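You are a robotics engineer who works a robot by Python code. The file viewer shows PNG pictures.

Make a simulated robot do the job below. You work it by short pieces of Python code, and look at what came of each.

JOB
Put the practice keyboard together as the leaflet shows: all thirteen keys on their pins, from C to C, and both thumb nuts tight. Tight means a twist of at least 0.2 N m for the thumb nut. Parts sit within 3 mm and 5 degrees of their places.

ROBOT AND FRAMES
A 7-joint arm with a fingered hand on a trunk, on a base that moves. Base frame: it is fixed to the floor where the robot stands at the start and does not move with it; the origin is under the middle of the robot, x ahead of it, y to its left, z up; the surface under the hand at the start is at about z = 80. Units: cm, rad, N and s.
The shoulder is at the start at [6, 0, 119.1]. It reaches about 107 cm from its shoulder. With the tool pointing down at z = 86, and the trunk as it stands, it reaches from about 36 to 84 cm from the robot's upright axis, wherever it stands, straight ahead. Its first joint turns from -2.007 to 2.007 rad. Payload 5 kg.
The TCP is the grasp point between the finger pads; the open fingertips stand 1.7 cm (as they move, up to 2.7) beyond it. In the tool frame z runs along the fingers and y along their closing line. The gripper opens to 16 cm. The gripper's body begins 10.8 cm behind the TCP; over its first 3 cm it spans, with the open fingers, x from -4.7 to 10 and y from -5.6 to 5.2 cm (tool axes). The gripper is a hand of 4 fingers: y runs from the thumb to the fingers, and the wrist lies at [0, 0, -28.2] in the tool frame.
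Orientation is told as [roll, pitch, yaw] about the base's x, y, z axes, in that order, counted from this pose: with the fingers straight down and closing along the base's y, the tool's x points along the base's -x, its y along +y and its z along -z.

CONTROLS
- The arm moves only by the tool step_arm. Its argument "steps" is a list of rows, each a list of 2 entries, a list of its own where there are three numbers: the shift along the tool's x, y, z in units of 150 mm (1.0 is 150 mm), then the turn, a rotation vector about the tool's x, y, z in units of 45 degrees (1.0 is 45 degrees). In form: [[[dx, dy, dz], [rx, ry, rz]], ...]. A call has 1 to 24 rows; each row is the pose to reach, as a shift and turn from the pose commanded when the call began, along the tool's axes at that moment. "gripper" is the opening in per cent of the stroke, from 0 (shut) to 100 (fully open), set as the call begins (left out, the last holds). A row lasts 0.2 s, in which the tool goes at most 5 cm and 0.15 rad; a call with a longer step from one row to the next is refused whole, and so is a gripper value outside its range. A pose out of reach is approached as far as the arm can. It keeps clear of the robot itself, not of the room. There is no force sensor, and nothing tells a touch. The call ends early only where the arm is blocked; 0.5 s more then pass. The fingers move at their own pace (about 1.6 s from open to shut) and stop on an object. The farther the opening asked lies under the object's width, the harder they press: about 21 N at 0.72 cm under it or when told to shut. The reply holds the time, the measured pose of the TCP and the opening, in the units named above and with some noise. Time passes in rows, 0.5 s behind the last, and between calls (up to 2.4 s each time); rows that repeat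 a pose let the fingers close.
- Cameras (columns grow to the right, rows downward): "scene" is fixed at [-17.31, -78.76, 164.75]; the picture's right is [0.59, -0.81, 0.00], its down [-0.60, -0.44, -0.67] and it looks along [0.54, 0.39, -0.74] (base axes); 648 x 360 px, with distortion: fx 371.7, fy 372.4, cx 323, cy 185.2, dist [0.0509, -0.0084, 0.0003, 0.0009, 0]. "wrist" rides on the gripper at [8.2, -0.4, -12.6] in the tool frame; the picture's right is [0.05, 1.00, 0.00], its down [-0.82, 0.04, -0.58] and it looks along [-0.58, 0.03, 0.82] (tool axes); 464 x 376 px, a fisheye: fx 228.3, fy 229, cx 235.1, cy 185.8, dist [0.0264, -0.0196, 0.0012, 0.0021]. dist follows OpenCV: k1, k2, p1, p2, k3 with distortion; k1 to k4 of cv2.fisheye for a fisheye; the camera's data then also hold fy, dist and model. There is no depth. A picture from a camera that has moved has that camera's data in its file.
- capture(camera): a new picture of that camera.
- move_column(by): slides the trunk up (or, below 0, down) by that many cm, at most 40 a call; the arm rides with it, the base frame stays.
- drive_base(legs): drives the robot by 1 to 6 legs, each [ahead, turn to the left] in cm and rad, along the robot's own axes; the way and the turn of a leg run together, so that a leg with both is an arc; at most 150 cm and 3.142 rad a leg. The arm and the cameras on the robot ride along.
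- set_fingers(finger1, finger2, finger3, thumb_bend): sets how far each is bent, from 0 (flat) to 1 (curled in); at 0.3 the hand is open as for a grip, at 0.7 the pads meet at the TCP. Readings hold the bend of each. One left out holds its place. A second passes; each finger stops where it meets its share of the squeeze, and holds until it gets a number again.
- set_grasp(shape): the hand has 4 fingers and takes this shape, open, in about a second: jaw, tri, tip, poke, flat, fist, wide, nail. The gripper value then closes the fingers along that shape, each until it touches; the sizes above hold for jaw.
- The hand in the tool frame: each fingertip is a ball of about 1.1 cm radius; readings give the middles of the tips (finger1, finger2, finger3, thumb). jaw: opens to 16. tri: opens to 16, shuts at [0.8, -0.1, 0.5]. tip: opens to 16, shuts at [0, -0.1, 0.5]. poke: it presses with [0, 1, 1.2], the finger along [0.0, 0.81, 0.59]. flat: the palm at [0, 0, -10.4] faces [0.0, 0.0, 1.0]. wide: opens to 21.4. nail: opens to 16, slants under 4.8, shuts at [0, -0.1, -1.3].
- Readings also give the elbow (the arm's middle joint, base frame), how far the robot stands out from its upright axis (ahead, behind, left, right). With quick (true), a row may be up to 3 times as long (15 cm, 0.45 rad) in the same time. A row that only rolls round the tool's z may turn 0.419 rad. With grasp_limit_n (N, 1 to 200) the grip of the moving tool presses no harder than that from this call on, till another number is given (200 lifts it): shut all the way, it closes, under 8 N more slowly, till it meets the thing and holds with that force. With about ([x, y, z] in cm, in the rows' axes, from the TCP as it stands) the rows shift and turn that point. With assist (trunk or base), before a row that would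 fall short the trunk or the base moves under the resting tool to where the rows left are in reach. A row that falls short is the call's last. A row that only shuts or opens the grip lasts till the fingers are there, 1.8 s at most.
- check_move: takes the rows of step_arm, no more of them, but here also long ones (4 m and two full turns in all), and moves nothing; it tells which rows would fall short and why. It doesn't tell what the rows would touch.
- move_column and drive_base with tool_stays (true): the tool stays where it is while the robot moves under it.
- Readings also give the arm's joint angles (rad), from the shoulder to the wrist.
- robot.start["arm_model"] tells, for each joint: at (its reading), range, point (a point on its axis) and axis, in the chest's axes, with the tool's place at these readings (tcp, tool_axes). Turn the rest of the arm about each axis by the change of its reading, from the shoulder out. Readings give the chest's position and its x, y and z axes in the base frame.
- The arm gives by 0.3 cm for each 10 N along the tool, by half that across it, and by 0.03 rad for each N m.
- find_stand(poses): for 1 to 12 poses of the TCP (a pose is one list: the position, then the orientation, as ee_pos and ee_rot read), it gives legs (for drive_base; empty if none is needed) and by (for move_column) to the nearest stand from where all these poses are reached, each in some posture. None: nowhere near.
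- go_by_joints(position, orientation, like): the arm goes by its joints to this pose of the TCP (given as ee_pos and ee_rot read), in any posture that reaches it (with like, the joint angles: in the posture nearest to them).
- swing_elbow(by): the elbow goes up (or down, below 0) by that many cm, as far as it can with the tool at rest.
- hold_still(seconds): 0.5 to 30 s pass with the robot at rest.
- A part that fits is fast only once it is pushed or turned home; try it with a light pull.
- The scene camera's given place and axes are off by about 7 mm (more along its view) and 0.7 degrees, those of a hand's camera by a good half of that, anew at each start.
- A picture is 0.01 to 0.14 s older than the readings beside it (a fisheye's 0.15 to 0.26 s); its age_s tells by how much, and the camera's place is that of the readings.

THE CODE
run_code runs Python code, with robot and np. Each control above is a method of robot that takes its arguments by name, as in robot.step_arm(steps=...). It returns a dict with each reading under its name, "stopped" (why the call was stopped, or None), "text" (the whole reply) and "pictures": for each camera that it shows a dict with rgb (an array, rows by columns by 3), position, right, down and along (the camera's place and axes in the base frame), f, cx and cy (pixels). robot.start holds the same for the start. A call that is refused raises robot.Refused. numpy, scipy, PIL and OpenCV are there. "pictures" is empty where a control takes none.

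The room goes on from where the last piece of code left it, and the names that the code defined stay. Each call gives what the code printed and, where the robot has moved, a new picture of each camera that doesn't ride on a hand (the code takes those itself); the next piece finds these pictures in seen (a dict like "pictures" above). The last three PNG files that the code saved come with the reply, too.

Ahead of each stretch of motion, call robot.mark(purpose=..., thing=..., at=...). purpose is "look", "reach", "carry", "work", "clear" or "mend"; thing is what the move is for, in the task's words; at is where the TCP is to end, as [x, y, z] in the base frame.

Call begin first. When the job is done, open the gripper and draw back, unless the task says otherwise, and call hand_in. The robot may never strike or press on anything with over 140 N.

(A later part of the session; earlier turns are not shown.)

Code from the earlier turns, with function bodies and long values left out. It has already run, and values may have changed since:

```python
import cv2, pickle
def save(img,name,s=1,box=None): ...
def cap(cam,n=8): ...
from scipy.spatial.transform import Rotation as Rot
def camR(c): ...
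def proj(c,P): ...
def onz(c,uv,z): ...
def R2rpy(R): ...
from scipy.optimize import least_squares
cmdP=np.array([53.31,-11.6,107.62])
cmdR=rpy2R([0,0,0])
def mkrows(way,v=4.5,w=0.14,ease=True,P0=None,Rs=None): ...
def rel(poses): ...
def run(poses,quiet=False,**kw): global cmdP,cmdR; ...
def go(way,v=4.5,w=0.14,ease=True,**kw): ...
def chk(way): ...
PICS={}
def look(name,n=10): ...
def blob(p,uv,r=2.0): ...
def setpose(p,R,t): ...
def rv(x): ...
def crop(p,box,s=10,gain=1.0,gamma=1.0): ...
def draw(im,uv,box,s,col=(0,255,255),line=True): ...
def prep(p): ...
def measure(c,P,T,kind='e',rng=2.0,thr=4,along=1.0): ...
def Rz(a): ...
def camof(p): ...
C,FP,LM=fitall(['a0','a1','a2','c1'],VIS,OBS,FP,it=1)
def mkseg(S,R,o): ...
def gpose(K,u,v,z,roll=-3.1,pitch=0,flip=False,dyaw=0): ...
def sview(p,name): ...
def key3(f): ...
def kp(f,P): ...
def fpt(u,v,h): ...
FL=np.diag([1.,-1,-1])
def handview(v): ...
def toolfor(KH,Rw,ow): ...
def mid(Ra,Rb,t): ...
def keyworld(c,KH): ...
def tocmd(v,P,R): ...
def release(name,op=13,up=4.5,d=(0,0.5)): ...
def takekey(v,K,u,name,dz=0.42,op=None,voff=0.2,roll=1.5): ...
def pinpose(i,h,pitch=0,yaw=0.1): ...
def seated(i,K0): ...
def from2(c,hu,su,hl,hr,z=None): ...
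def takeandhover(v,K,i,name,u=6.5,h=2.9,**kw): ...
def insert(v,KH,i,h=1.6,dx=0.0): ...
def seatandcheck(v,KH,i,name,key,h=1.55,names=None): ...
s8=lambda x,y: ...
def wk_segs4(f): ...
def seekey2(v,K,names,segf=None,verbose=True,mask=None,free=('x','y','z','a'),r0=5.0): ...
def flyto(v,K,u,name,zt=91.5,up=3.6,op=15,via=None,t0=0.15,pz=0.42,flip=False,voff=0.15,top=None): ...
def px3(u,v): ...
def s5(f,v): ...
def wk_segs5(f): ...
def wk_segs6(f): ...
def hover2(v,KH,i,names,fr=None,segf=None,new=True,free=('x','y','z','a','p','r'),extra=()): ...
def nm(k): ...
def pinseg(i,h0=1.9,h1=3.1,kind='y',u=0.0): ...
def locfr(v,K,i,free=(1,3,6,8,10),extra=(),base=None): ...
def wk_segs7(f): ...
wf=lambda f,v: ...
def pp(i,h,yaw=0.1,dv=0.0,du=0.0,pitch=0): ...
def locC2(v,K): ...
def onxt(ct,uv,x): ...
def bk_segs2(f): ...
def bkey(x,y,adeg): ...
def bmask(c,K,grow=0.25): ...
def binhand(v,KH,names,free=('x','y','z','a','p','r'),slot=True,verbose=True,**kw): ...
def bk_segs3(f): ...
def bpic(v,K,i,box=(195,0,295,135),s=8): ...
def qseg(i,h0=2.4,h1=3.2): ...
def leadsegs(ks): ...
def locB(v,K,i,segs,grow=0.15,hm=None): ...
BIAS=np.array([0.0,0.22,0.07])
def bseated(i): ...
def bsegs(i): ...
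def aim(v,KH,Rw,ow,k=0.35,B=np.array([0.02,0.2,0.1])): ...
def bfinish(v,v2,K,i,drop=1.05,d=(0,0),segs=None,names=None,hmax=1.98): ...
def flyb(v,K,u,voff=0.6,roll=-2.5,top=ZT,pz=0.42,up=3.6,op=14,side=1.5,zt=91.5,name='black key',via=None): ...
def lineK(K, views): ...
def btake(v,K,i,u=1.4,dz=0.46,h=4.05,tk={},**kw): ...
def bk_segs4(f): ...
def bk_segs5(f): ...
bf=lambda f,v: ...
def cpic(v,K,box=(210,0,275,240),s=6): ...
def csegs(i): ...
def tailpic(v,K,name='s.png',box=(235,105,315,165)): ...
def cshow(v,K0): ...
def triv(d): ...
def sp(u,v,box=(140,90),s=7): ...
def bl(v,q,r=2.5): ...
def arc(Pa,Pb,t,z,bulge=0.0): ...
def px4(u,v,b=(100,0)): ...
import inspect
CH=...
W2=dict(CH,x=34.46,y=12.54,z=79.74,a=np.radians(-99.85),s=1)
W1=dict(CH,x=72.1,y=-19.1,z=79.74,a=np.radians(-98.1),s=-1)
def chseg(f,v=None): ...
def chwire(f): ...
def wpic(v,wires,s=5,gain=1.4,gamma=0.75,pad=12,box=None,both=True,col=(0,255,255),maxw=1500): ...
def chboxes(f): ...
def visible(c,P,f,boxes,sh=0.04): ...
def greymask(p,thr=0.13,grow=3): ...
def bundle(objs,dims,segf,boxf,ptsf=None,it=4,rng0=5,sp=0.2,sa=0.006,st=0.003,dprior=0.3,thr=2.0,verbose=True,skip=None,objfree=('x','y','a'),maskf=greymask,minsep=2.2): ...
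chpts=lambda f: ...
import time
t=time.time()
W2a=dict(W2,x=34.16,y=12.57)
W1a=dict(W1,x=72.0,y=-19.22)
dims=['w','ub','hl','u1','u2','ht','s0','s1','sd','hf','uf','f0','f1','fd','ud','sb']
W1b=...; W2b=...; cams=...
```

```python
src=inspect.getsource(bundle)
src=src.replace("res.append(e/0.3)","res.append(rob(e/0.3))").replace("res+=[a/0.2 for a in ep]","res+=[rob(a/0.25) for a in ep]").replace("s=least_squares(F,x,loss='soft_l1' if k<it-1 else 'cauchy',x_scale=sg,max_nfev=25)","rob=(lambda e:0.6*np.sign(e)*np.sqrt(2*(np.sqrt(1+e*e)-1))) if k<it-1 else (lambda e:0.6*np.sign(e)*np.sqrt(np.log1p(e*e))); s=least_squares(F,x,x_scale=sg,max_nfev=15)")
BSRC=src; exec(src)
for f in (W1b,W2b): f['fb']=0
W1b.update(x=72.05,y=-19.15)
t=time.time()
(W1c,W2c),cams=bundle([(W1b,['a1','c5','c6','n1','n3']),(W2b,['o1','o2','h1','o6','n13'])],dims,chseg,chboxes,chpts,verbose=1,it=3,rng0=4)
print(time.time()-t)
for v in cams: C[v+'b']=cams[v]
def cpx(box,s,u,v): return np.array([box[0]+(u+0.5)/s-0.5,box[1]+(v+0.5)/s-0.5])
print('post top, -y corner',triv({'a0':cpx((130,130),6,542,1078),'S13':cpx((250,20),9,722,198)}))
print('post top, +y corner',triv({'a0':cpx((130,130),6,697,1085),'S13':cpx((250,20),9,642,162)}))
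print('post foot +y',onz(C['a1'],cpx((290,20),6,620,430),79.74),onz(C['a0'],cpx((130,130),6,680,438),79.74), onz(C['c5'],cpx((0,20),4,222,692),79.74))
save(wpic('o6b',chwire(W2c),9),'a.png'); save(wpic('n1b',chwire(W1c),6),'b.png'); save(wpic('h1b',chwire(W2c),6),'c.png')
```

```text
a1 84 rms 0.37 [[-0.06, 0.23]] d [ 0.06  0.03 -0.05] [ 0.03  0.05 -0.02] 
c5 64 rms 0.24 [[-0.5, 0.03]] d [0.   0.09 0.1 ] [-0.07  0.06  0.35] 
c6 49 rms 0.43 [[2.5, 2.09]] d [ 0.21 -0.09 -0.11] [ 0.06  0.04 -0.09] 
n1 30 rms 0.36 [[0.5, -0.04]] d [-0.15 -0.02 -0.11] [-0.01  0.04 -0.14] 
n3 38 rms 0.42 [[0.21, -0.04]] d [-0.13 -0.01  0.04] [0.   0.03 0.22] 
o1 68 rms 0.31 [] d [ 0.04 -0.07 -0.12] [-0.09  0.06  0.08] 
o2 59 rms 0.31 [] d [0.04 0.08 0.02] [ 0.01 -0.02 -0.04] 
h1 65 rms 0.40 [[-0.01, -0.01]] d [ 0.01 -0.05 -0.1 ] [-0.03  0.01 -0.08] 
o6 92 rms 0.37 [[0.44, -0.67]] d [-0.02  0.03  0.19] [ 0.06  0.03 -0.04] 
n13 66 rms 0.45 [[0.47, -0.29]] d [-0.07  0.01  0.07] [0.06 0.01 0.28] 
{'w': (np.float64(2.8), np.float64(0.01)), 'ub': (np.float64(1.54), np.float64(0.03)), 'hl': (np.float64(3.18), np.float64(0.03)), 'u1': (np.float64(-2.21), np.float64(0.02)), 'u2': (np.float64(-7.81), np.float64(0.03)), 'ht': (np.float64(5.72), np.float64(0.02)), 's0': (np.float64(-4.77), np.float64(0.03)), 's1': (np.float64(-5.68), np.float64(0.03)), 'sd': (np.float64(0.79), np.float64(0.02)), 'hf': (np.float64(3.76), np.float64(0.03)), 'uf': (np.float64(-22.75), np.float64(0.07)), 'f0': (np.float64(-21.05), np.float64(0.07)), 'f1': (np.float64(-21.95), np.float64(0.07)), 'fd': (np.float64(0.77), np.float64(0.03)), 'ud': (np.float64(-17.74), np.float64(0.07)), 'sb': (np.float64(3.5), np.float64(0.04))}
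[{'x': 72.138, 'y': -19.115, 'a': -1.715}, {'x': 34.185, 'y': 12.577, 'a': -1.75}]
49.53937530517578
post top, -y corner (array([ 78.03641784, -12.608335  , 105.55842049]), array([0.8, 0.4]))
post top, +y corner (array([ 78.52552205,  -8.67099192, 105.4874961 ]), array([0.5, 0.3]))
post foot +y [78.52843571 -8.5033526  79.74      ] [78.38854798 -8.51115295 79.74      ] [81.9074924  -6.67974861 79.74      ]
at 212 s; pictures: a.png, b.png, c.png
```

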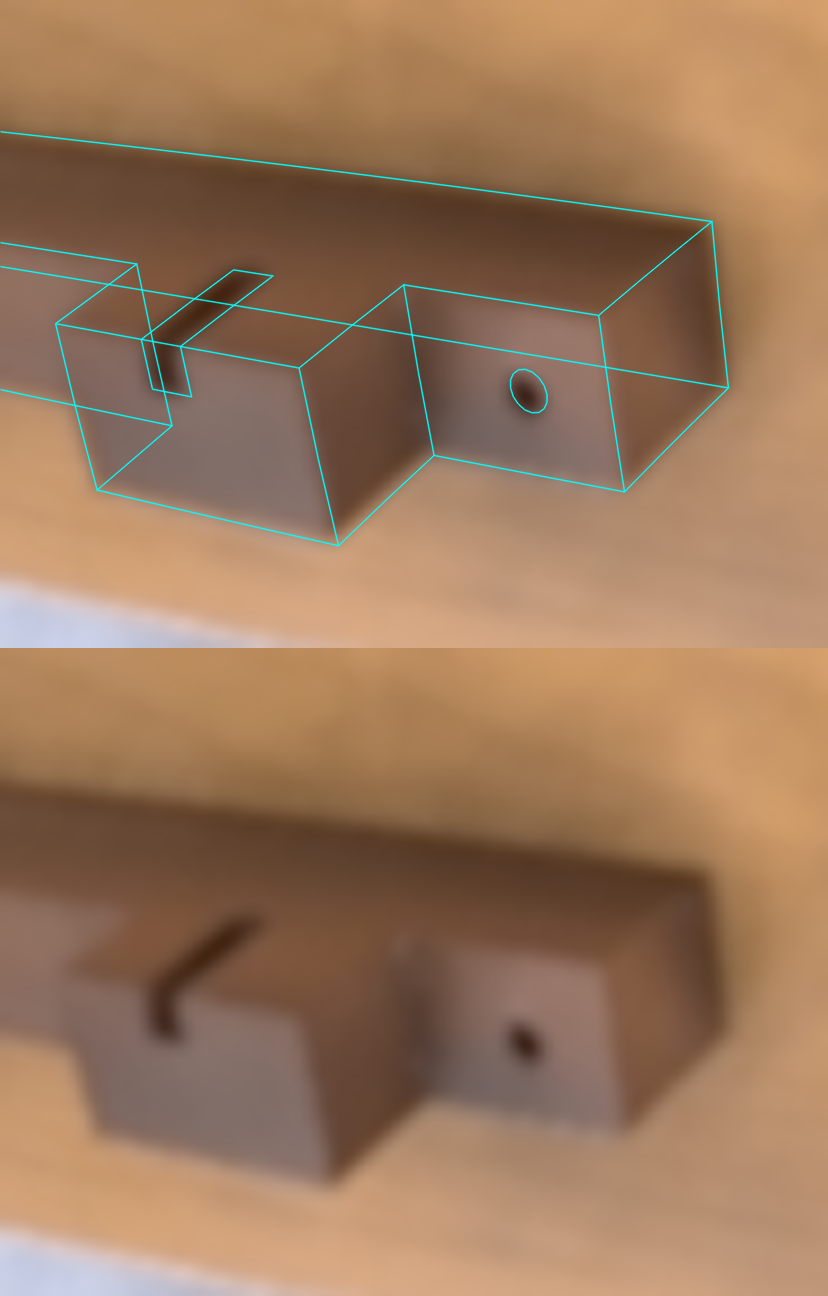

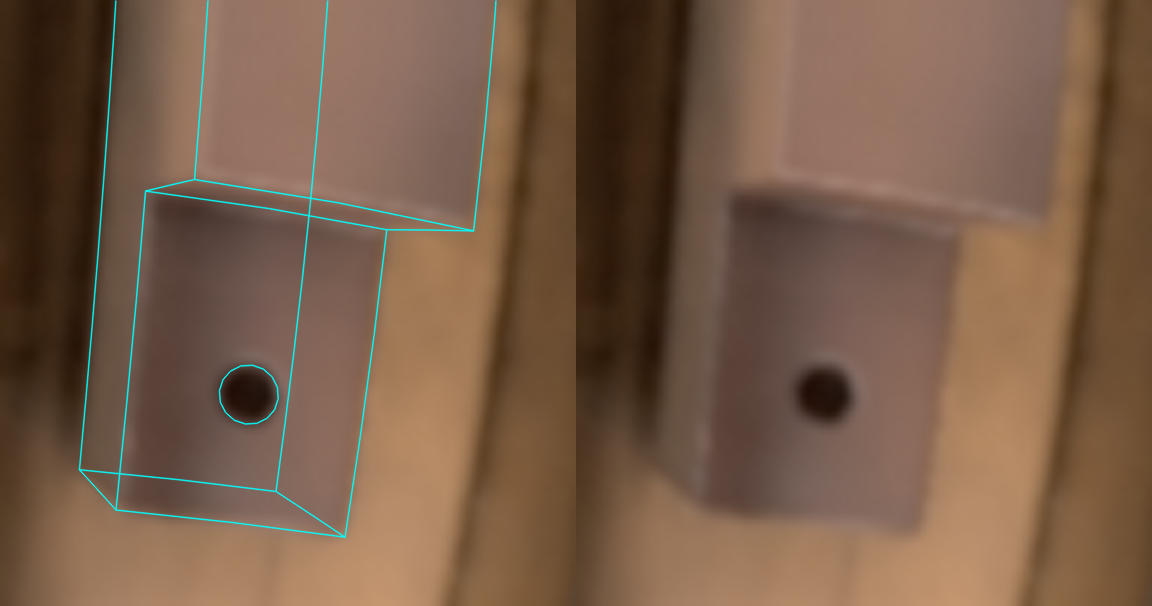

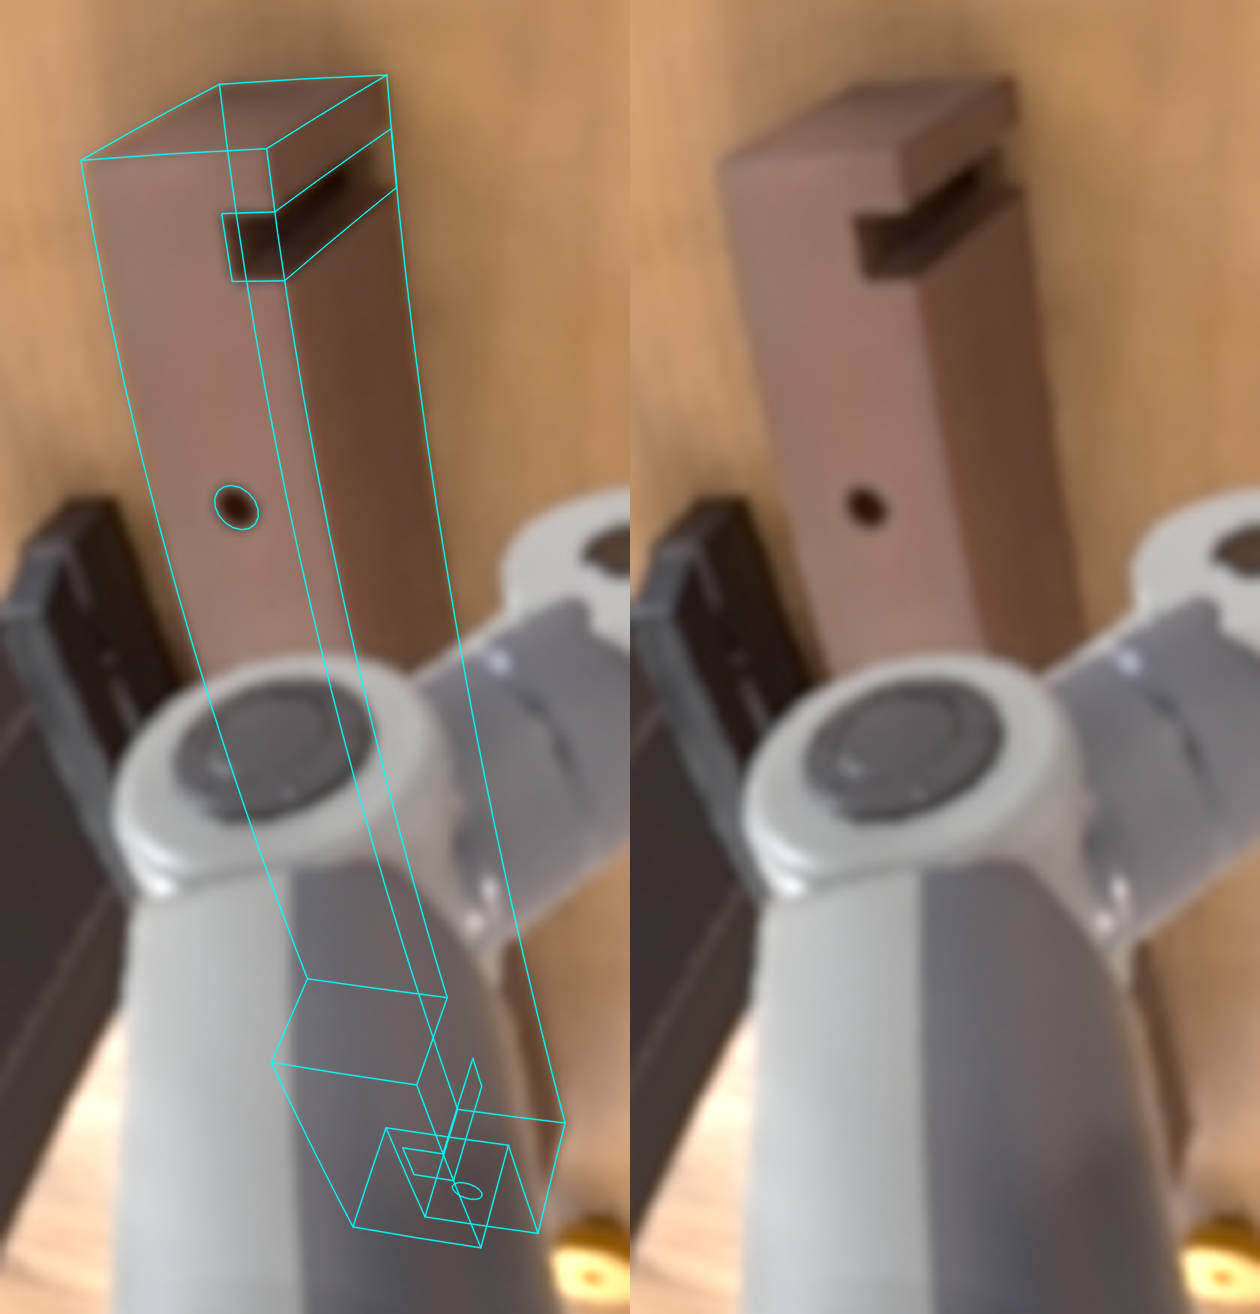

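```python
def fitobj(c,f,segf,boxf,ptsf=None,free=('x','y','a'),prior=None,it=4,rng0=5,thr=2.0,mask=None,skip=(),verbose=1,minsep=2.2,only=None):
    prep(c); pr=dict(x=0.5,y=0.5,z=0.2,a=0.03,p=0.02,r=0.03); pr.update(prior or {}); x0=np.array([f[k] for k in free],float); sg=np.array([pr.get(k,0.3) for k in free]); x=x0.copy()
    m=greymask(c) if mask is None else mask; par=lambda x:dict(f,**dict(zip(free,x)))
    for k in range(it):
        g=par(x); S=segf(g); P=np.concatenate([S[n][0] for n in S]); T=np.concatenate([S[n][1] for n in S]); nm=np.concatenate([[n]*len(S[n][0]) for n in S])
        uv,nr,ok,off,s_=measure(c,P,T,'e',rng=rng0 if k==0 else (2.2 if k<it-1 else 1.2),thr=thr,along=0.7)
        vis=visible(c,P,g,boxf(g))&((P-c['position'])@c['along']>1); u0=proj(c,P); u=np.clip(np.round(u0).astype(int),0,np.array(m.shape[::-1])-1); ok&=vis&~m[u[:,1],u[:,0]]
        for j in np.where(ok)[0]:
            o=vis&(nm!=nm[j])&(np.abs(nr@nr[j])>0.9); dd=u0[o]-u0[j]; dn=np.abs(dd@nr[j]); dt=np.abs(dd@[nr[j][1],-nr[j][0]])
            if ((dn<minsep)&(dt<6)&(np.linalg.norm(np.cross(P[o]-P[j],T[j]),axis=1)>0.1)).any(): ok[j]=False
        ok&=~np.array([n in skip or (only is not None and n not in only) for n in nm]); pts=[]
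        if ptsf:
            Q=ptsf(g); vq=visible(c,Q,g,boxf(g))
            for j,q in enumerate(Q):
                a=proj(c,q); ai=np.round(a).astype(int)
                if vq[j] and 6<a[0]<m.shape[1]-6 and 6<a[1]<m.shape[0]-6 and not m[ai[1],ai[0]] and 'h%d'%j not in skip:
                    r=max(2.2,1.25*np.linalg.norm(proj(c,q+0.4*c['right'])-a)); b=blob(c,a,r+1.5); b=blob(c,b,r+0.7)
                    if np.linalg.norm(b-a)<(rng0+2 if k==0 else 2.5): pts.append((j,b))
        rob=(lambda e:np.sign(e)*np.sqrt(2*(np.sqrt(1+e*e)-1))) if k<it-1 else (lambda e:np.sign(e)*np.sqrt(np.log1p(e*e)))
        def F(x,det=False):
            g=par(x); S=segf(g); P=np.concatenate([S[n][0] for n in S]); e=((proj(c,P[ok])-uv[ok])*nr[ok]).sum(1); ep=[proj(c,ptsf(g)[j])-b for j,b in pts]
            if det: print(ok.sum(),'rms %.2f'%np.sqrt((e**2).mean()),np.round(ep,2).tolist(),' '.join('%s %.1f(%d)'%(n,e[nm[ok]==n].mean(),(nm[ok]==n).sum()) for n in dict.fromkeys(nm[ok])) if verbose>1 else '')
            return np.concatenate([(x-x0)/sg,0.6*rob(e/0.3)]+[rob(a/0.3) for a in ep])
        s=least_squares(F,x,x_scale=sg,max_nfev=20); x=s.x
    sd=np.sqrt(np.diag(np.linalg.inv(s.jac.T@s.jac)))
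    if verbose: F(x,True); print(' '.join('%s=%.3f(%.3f)'%(k,*((np.degrees(a),np.degrees(b)) if k in 'apr' else (a,b))) for k,a,b in zip(free,x,sd)))
    return par(x)
for f in (W1c,W2c): f.update(uf=-22.68,f0=-20.98,f1=-21.88,ud=-17.66)
W1,W2=W1c,W2c
def chgrip(W,u=-7.04,h=5.02,pitch=16.5,roll=2.0,flip=False,v=0.0): return gpose(W,u,v,W['z']+h,roll=roll,pitch=pitch,flip=flip)
def chseat(s,h=0.0):
    o=fpt(3.28,-s*10.86,h); return dict(W2 if s>0 else W1,x=o[0],y=o[1],z=o[2],a=FP['a'],p=0,r=0)
Pg,Rg=chgrip(W2); Ps,Rs_=chgrip(chseat(1)); print(Pg,np.degrees(R2rpy(Rg)),Ps,np.degrees(R2rpy(Rs_)))
print({k:FP[k] for k in FP})
Ph=Pg+[0,0,1.6]-BIAS*0
way=[(arc(cmdP,Ph,0.15,93,1),mid(cmdR,Rg,0.15)),(arc(cmdP,Ph,0.5,93,1),mid(cmdR,Rg,0.55)),(arc(cmdP,Ph,0.9,91.5,1),mid(cmdR,Rg,0.97)),(Ph+[0,0,2.6],Rg),(Ph,Rg)]
chk(way+[(Pg,Rg)])
print(robot.start['arm_model'])
```

```text
[35.43706295 19.50462091 84.76      ] [-2.        16.5       79.7559399] [ 41.67277211 -27.24802059  86.54614969] [  -2.           16.5        -179.38723011]
{'x': np.float64(45.31641319256369), 'y': np.float64(-16.348429786315794), 'a': np.float64(0.010694852173557977), 'z': np.float64(81.52614969281115), 'uF': np.float64(-19.61974258000667), 'uB': np.float64(13.682729127435891), 'hw': np.float64(12.769046492701829), 'r0': np.float64(-16.65933699146704), 'r1': np.float64(-10.935023491294224), 'rw': np.float64(9.366343539911473), 'rh': np.float64(0.11786360341034753), 'g0': np.float64(10.343420456575803), 'g1': np.float64(12.896698498297763), 'gw': np.float64(9.393425520472306), 'gh': np.float64(1.1156612329887226), 'bu': np.float64(0.36136079704677165), 'bh': np.float64(1.0742035389236146), 'v0': np.float64(8.74545180849421), 'pitch': np.float64(1.3740015125800478), 'ub': np.float64(11.714740961310762), 'us':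 np.float64(3.2837020068168337), 'vs': np.float64(10.860900317858677), 'ud': np.float64(-14.360632985480446)}
every row is in reach
fingertips at the last pose, as now bent (base frame): [[32.9, 16.9, 85.1], [33.4, 19.7, 84.1], [33.9, 22.6, 83.4], [37.5, 19.1, 84.6]]
{'at': [0.24627, 0.27297, 0.00663, 1.91166, -0.30648, 1.12102, -2.11377], 'range': [[-1.95477, 1.95477], [-0.31416, 2.70526], [-2.56563, 2.56563], [0.03491, 2.56563], [-2.86234, 2.86234], [-2.86234, 2.86234], [-3.00197, 3.00197]], 'point': [[5.99, 0.0, -9.99], [5.99, 0.0, 0.01], [9.03, -0.77, 11.18], [19.81, -3.45, 36.2], [32.01, -6.43, 32.18], [53.24, -11.59, 16.79], [53.24, -11.6, 9.79]], 'axis': [[0.0, 0.0, -1.0], [0.2438, 0.9698, 0.0], [0.2614, -0.0657, 0.963], [0.2377, 0.9713, 0.0018], [0.7943, -0.1933, -0.576], [0.4474, 0.7414, -0.5002], [0.0001, -0.0002, -1.0]], 'slides': [False, False, False, False, False, False, False], 'tcp': [53.25, -11.6, -11.39], 'tool_axes': [[-1.0, -0.0001, -0.0001], [-0.0001, 1.0, -0.0002], [0.0001, -0.0002, -1.0]]}
at 212 s; pictures: scene
```

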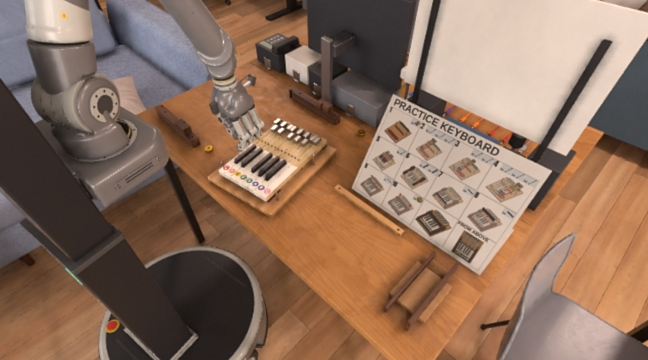

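```python
robot.mark(purpose='reach',thing='right cheek',at=list(map(float,Pg)))
Ph=Pg+[0.0,-0.1,1.6]
way=[(arc(cmdP,Ph,0.15,92.6,1),mid(cmdR,Rg,0.17)),(arc(cmdP,Ph,0.5,92.6,1),mid(cmdR,Rg,0.56)),(arc(cmdP,Ph,0.92,91.0,1),mid(cmdR,Rg,0.97)),(Ph+[0,0,2.6],Rg),(Ph,Rg)]
go(way,v=[4,4,4,2.5,1.6],w=0.135,gripper=31)
p=look('p1',12); prep(p); C['p1']=camof(p)
W=fitobj(C['p1'],W2,chseg,chboxes,chpts,free=('x','y','z','a','p','r'),prior=dict(p=0.004,r=0.004),verbose=2,rng0=6)
save(wpic('p1',chwire(W),4),'a.png'); save(p['rgb'],'w.png',3)
```

```text
t 215.5 pos [35.27, 19.37, 86.4] rot [-2.06 16.67 79.7 ] open 4.87 stop None | err [-0.17 -0.03  0.04] [-0.18 -0.03 -0.04] q [-1.712, 1.056, -1.112, 2.244, 0.744, 1.011, 2.936]
75 rms 0.35 [[-0.31, -0.01], [0.16, -0.8]] lI -0.3(4) lO -0.9(1) lB -0.2(4) tB 0.1(3) tF 0.2(4) tO 0.3(3) tI1 -0.1(4) tI2 -0.2(2) s0 -0.3(2) s1 0.4(2) sD 0.1(2) v0 1.3(1) v1 -0.2(3) sB 0.3(2) fF 0.1(4) vFO -0.0(1) f0 -0.4(2) f1 -0.3(2) fD 0.1(2) fI0 0.0(4) fO0 -0.1(4) fI1 0.1(5) fO1 -0.1(5) fI2 0.1(4) fO2 -0.3(5)
x=34.093(0.022) y=12.451(0.013) z=79.882(0.042) a=-100.331(0.068) p=0.269(0.123) r=0.006(0.206)
at 216 s; pictures: scene, a.png, w.png
```

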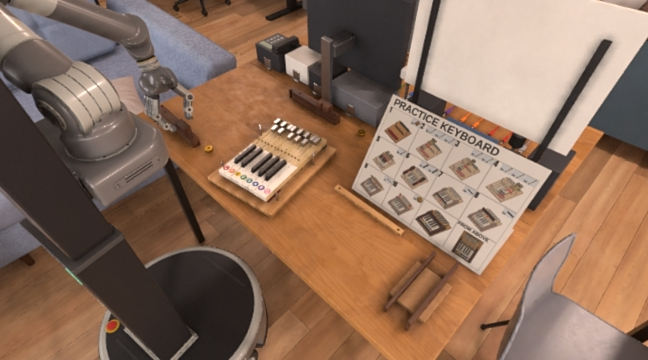

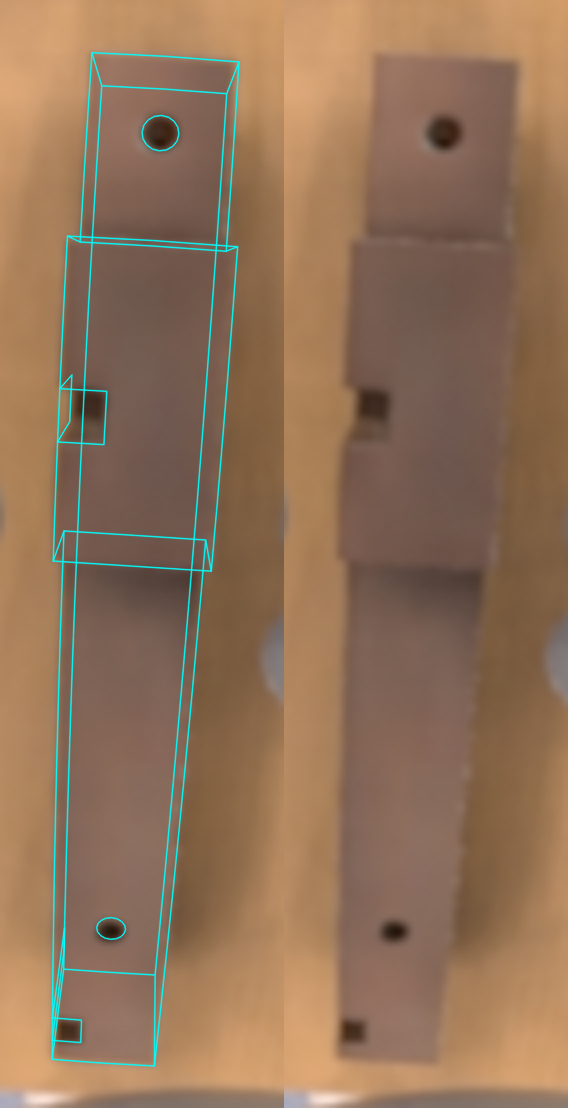

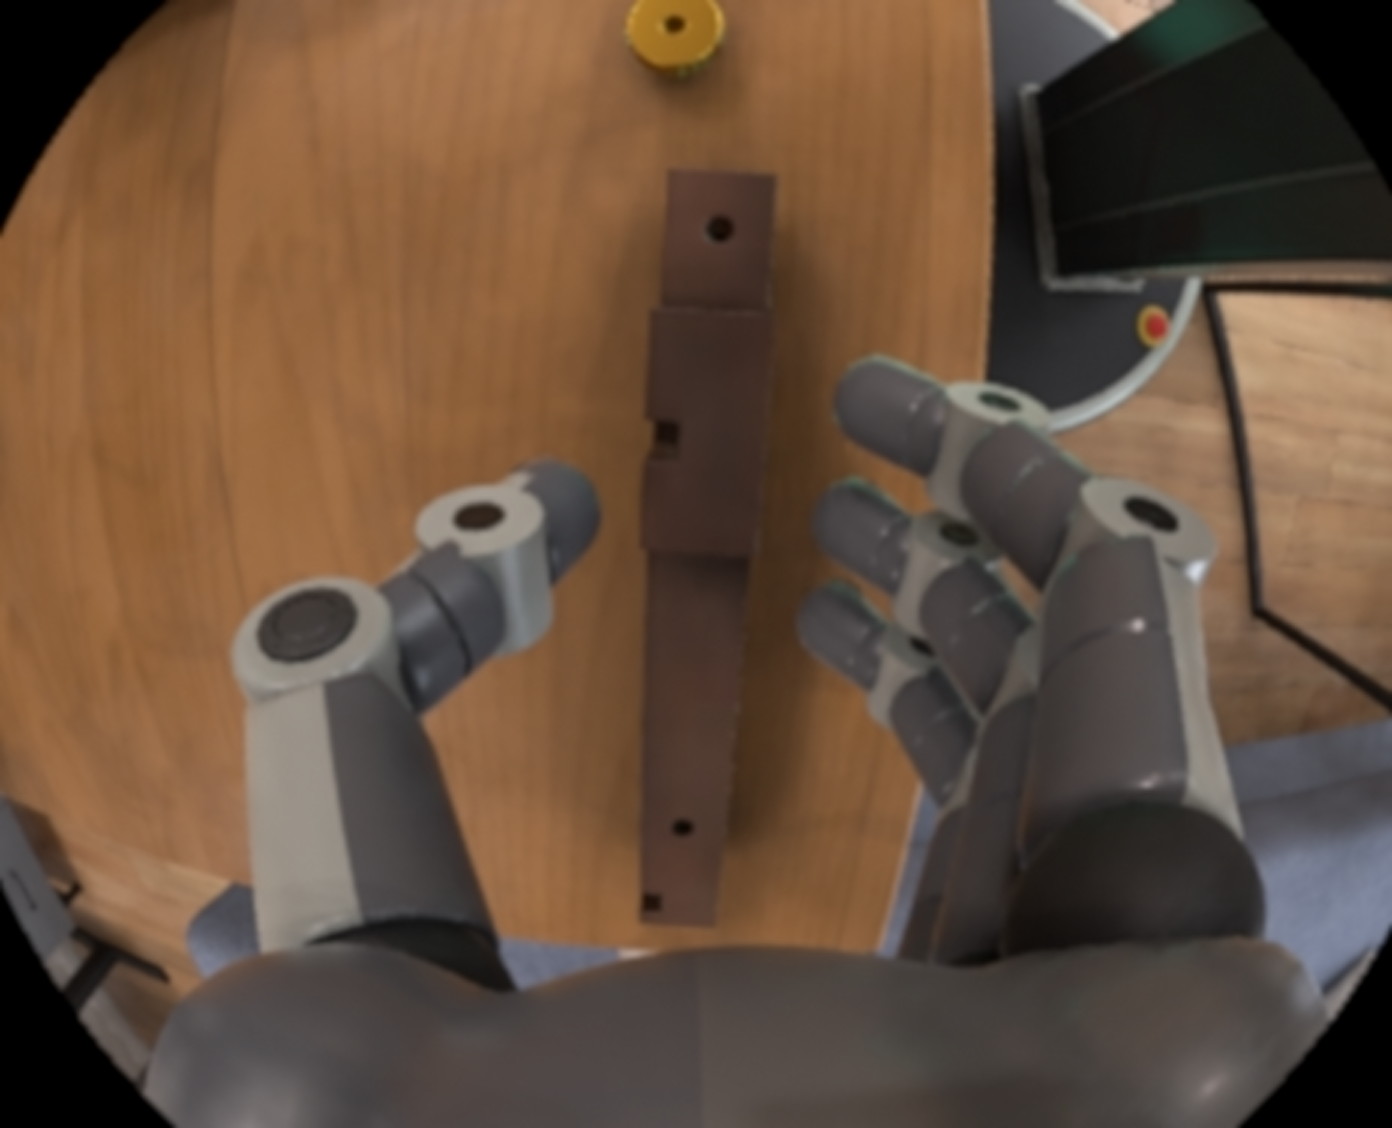

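```python
W2p=dict(W)
P,R=tocmd('p1',*gpose(W,-7.04,0.05,W['z']+4.98,roll=2.0,pitch=16.5,dyaw=-0.3))
print(P-cmdP,np.degrees(Rot.from_matrix(R@cmdR.T).as_rotvec()))
go([(P,R)],v=0.9,quiet=True); r=run([(P,R)],gripper=0); print(r['bend'],r['fingertips'])
def tohand(c,W):
    Rw,ow=key3(W); Rt=c['tR']@FL; Rh=Rt.T@Rw; oh=Rt.T@(ow-c['tP']); a,p_,r_=Rot.from_matrix(Rh).as_euler('ZYX')
    return dict(W,x=oh[0],y=oh[1],z=oh[2],a=a,p=p_,r=r_)
def toworld(c,H):
    Rw,ow=keyworld(c,H); a,p_,r_=Rot.from_matrix(Rw).as_euler('ZYX'); return dict(H,x=ow[0],y=ow[1],z=ow[2],a=a,p=p_,r=r_)
p=look('p2',12); prep(p); C['p2']=camof(p); hv=handview('p2')
H0=tohand(dict(tP=P+C['p1']['tP']-PICS['p1']['cP'],tR=C['p1']['tR']@PICS['p1']['cR'].T@R),W); print({k:round(float(np.degrees(H0[k]) if k in 'apr' else H0[k]),2) for k in 'xyzapr'})
H=fitobj(C[hv],H0,chseg,chboxes,chpts,free=('x','y','z','a','p','r'),prior=dict(r=0.015),verbose=2,rng0=5)
save(wpic(hv,chwire(H),4),'a.png'); save(p['rgb'],'w.png',3)
```

```text
[ 0.05247432 -0.05143441 -1.51341426] [ 0.18109949  0.02760229 -0.3475439 ]
t 217.9 pos [35.31, 19.43, 85.08] rot [-1.72 16.33 79.35] open 2.42 stop None | err [-0.18  0.08  0.23] [ 0.04  0.21 -0.13] q [-1.686, 1.075, -1.079, 2.236, 0.787, 0.995, 2.925]
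[0.65, 0.65, 0.65, 0.63] [[2.98, 2.18, 0.61], [0.0, 2.08, 0.65], [-2.99, 2.14, 0.61], [-0.06, -2.49, 0.39]]
{'x': 5.34, 'y': -0.25, 'z': -6.77, 'a': -0.29, 'p': 16.77, 'r': -1.99}
59 rms 0.36 [[-0.11, 0.02], [0.02, -0.16]] lI -0.5(4) lO -1.0(1) lB -0.0(4) tB 0.0(2) tF 0.3(4) tO 0.2(3) tI1 -0.1(4) s0 0.0(1) s1 0.0(1) sD -0.1(2) v0 1.1(1) v1 -0.4(3) sB 0.5(1) f0 0.1(2) fD -0.0(2) fI0 0.0(4) fO0 0.0(2) fI1 0.1(5) fO1 -0.1(5) fI2 0.2(3) fO2 -0.4(5)
x=5.350(0.021) y=-0.170(0.034) z=-6.865(0.036) a=-0.052(0.070) p=16.697(0.156) r=-1.991(0.396)
at 218 s; pictures: scene, a.png, w.png
```

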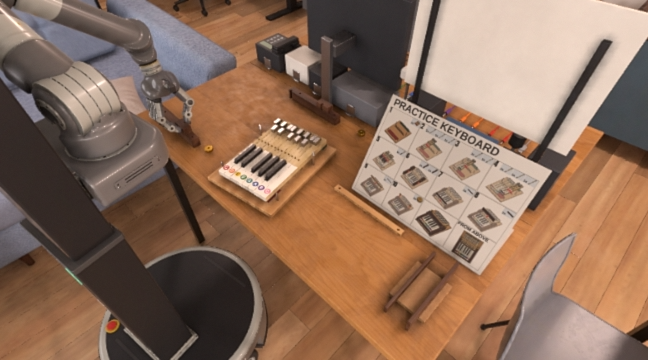

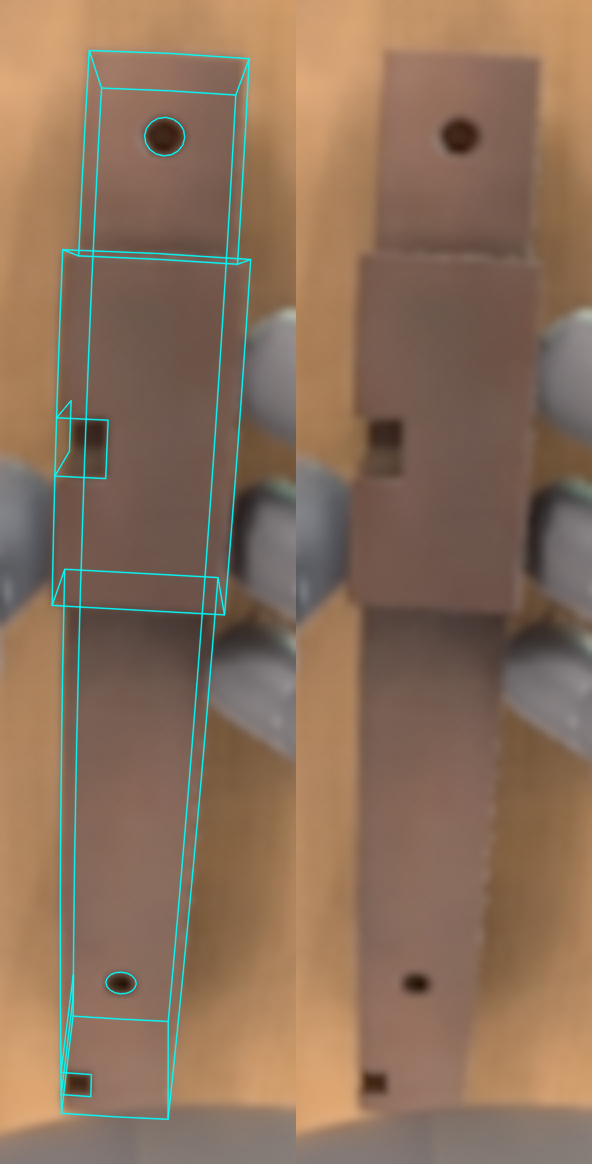

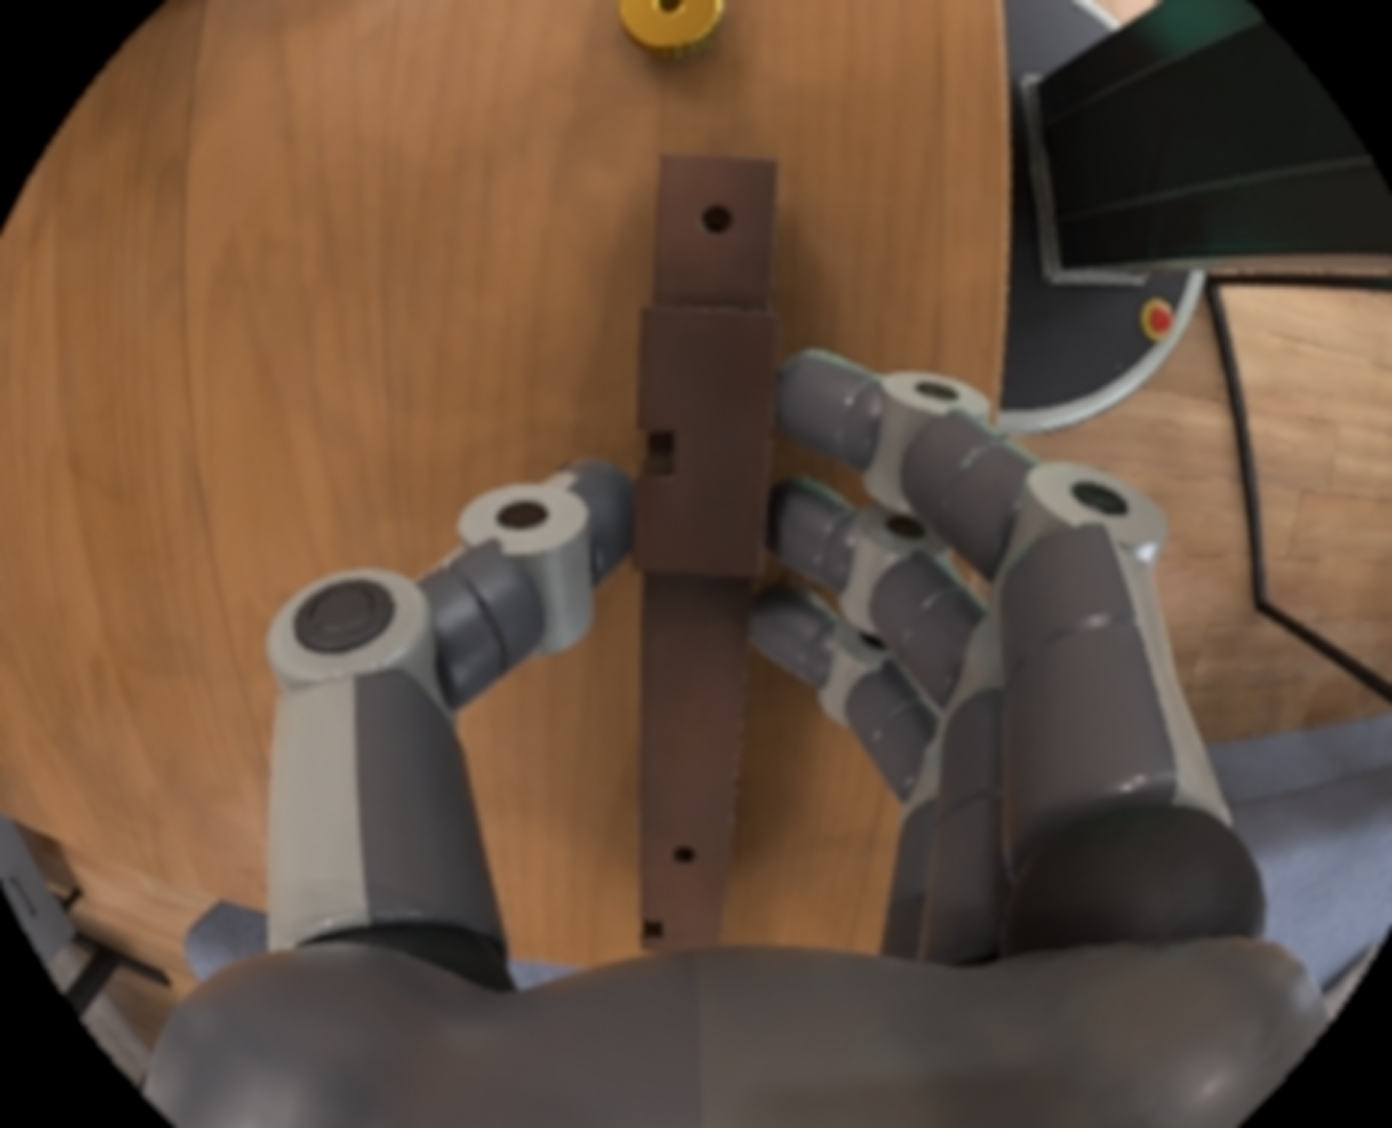

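```python
H2=dict(H); Hc=dict(H,p=H['p']-np.radians(1.0),r=np.radians(-1))
def chpose(s,h,du=0,dv=0,yaw=0,pitch=0,roll=0):
    return Rz(FP['a']+np.radians(yaw))@rv([0,np.radians(pitch),0])@rv([np.radians(roll),0,0]),fpt(FP['us']+du,-s*FP['vs']+dv,h)
P,R=toolfor(Hc,*chpose(1,6.7)); P=P-[0,0.22,0.0]
Pa=cmdP.copy(); R1=cmdR@rv([0,np.radians(-1.0),0])
way=[(Pa+[0,0,2.0],R1),(arc(Pa,P,0.03,89.5,1),mid(R1,R,0.04)),(arc(Pa,P,0.14,93.6,2),mid(R1,R,0.18))]
for t in (0.3,0.5,0.7,0.88): way.append((arc(Pa,P,t,94.4,2.0),mid(R1,R,min(1,t+0.08))))
way+=[(arc(Pa,P,0.99,94.1),R),(P,R)]
rows=mkrows(way,[1.5,2.8,3.5,4,4,4,4,3,1.2],0.135)
print(len(rows),P); print(robot.check_move(steps=rel(rows))['text'] if len(rows)<=24 else 'long')
for Pp,Rp in rows:
    Rw,ow=keyworld(dict(tP=Pp,tR=Rp),Hc); print(np.round(Pp,1),np.round(ow+Rw@[1.5,0,0],1),np.round(ow+Rw@[-22.7,0,0],1))
```

```text
19 [ 41.70791149 -27.39359111  93.38978049]
every row is in reach
fingertips at the last pose, as now bent (base frame): [[44.7, -29.4, 93.7], [41.9, -29.4, 92.9], [39.0, -29.4, 92.1], [41.7, -24.8, 93.2]]
[35.5 19.4 85.6] [34.  11.  80.5] [38.2 34.8 80.3]
[35.6 19.3 87.1] [34.2 10.9 81.9] [38.2 34.8 82.1]
[36.6 18.4 89.6] [35.7 10.  84.3] [38.2 34.1 84.5]
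[38.6 16.6 91.6] [38.8  8.1 86.4] [38.3 32.3 86.5]
[40.6 14.8 93.6] [41.8  6.4 88.4] [38.3 30.3 88.5]
[42.3 12.4 93.9] [44.6  4.2 88.7] [38.  27.5 88.8]
[43.9  9.9 94.2] [47.3  2.1 89. ] [37.7 24.3 89.1]
[45.4  7.  94.4] [49.8 -0.3 89.2] [37.3 20.5 89.2]
[46.6  3.3 94.4] [51.8 -3.4 89.2] [36.8 15.6 89.2]
[47.7 -0.4 94.4] [53.8 -6.3 89.2] [36.4 10.5 89.2]
[48.1 -4.2 94.4] [54.9 -9.3 89.2] [35.5  5.2 89.2]
[48.1 -8.  94.4] [ 55.4 -12.3  89.2] [34.4 -0.4 89.2]
[ 48.  -11.9  94.4] [ 55.9 -15.2  89.2] [33.5 -6.1 89.2]
[ 47.  -15.6  94.4] [ 55.2 -17.9  89.2] [ 31.8 -11.6  89.2]
[ 45.8 -19.3  94.4] [ 54.2 -20.6  89.2] [ 30.3 -17.3  89.2]
[ 44.5 -22.6  94.3] [ 53.  -23.1  89.2] [ 28.8 -21.9  89.2]
[ 43.  -25.1  94.2] [ 51.5 -25.3  89. ] [ 27.3 -25.   89. ]
[ 41.9 -27.1  93.8] [ 50.4 -27.1  88.7] [ 26.2 -27.3  88.7]
[ 41.7 -27.4  93.4] [ 50.2 -27.4  88.2] [ 26.  -27.6  88.2]
at 218 s; pictures: scene
```

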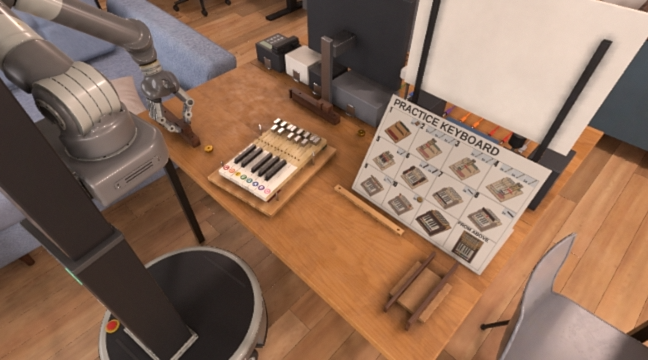

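```python
ps=cap('scene',30); sview(ps,'S14')
robot.mark(purpose='carry',thing='right cheek',at=list(map(float,P-[0,0,6.7])))
run(rows)
p=look('p3',14); prep(p); C['p3']=camof(p); hv=handview('p3')
H=fitobj(C[hv],Hc,chseg,chboxes,chpts,free=('x','y','z','a','p','r'),prior=dict(r=0.03),verbose=2,rng0=5,mask=greymask(PICS['p2']))
save(wpic(hv,chwire(H),4),'a.png'); save(p['rgb'],'w.png',3)
ps=cap('scene',20); sview(ps,'S15')
def pinwire(u,v,h,r=0.25):
    t=np.linspace(0,2*np.pi,13); return [np.array([fpt(u+r*np.cos(a),v+r*np.sin(a),h) for a in t]),np.array([fpt(u,v,0),fpt(u,v,h)])]
PW=pinwire(FP['us'],-FP['vs'],5.8)+pinwire(FP['ud'],-FP['vs'],3.5,0.2)
save(wpic('S15',chwire(toworld(C['p3'],H))+PW,12,1.2,0.85),'s.png')
```

```text
t 222.0 pos [41.58, -27.34, 93.59] rot [  -0.86   15.58 -179.56] open 2.41 stop None | err [-0.13  0.05  0.2 ] [-0.16  0.11  0.  ] q [0.075, 0.503, -0.785, 2.288, 0.974, 0.702, -0.4]
54 rms 0.49 [[-0.19, 0.7], [-0.05, -0.1]] lI -0.2(4) lO -1.2(1) lB 0.0(4) tB -0.9(1) tF 0.3(4) tO -1.0(2) tI1 0.0(3) s0 0.1(2) s1 -0.2(2) sD -0.0(2) v1 -0.5(1) f0 -0.1(2) fD -0.1(2) fI0 0.4(4) fO0 -0.8(2) fI1 0.4(5) fO1 -0.5(5) fI2 0.4(3) fO2 -0.4(5)
x=5.454(0.024) y=-0.093(0.037) z=-6.663(0.038) a=0.273(0.074) p=15.830(0.162) r=-0.492(0.443)
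at 222 s; pictures: scene, a.png, w.png
```

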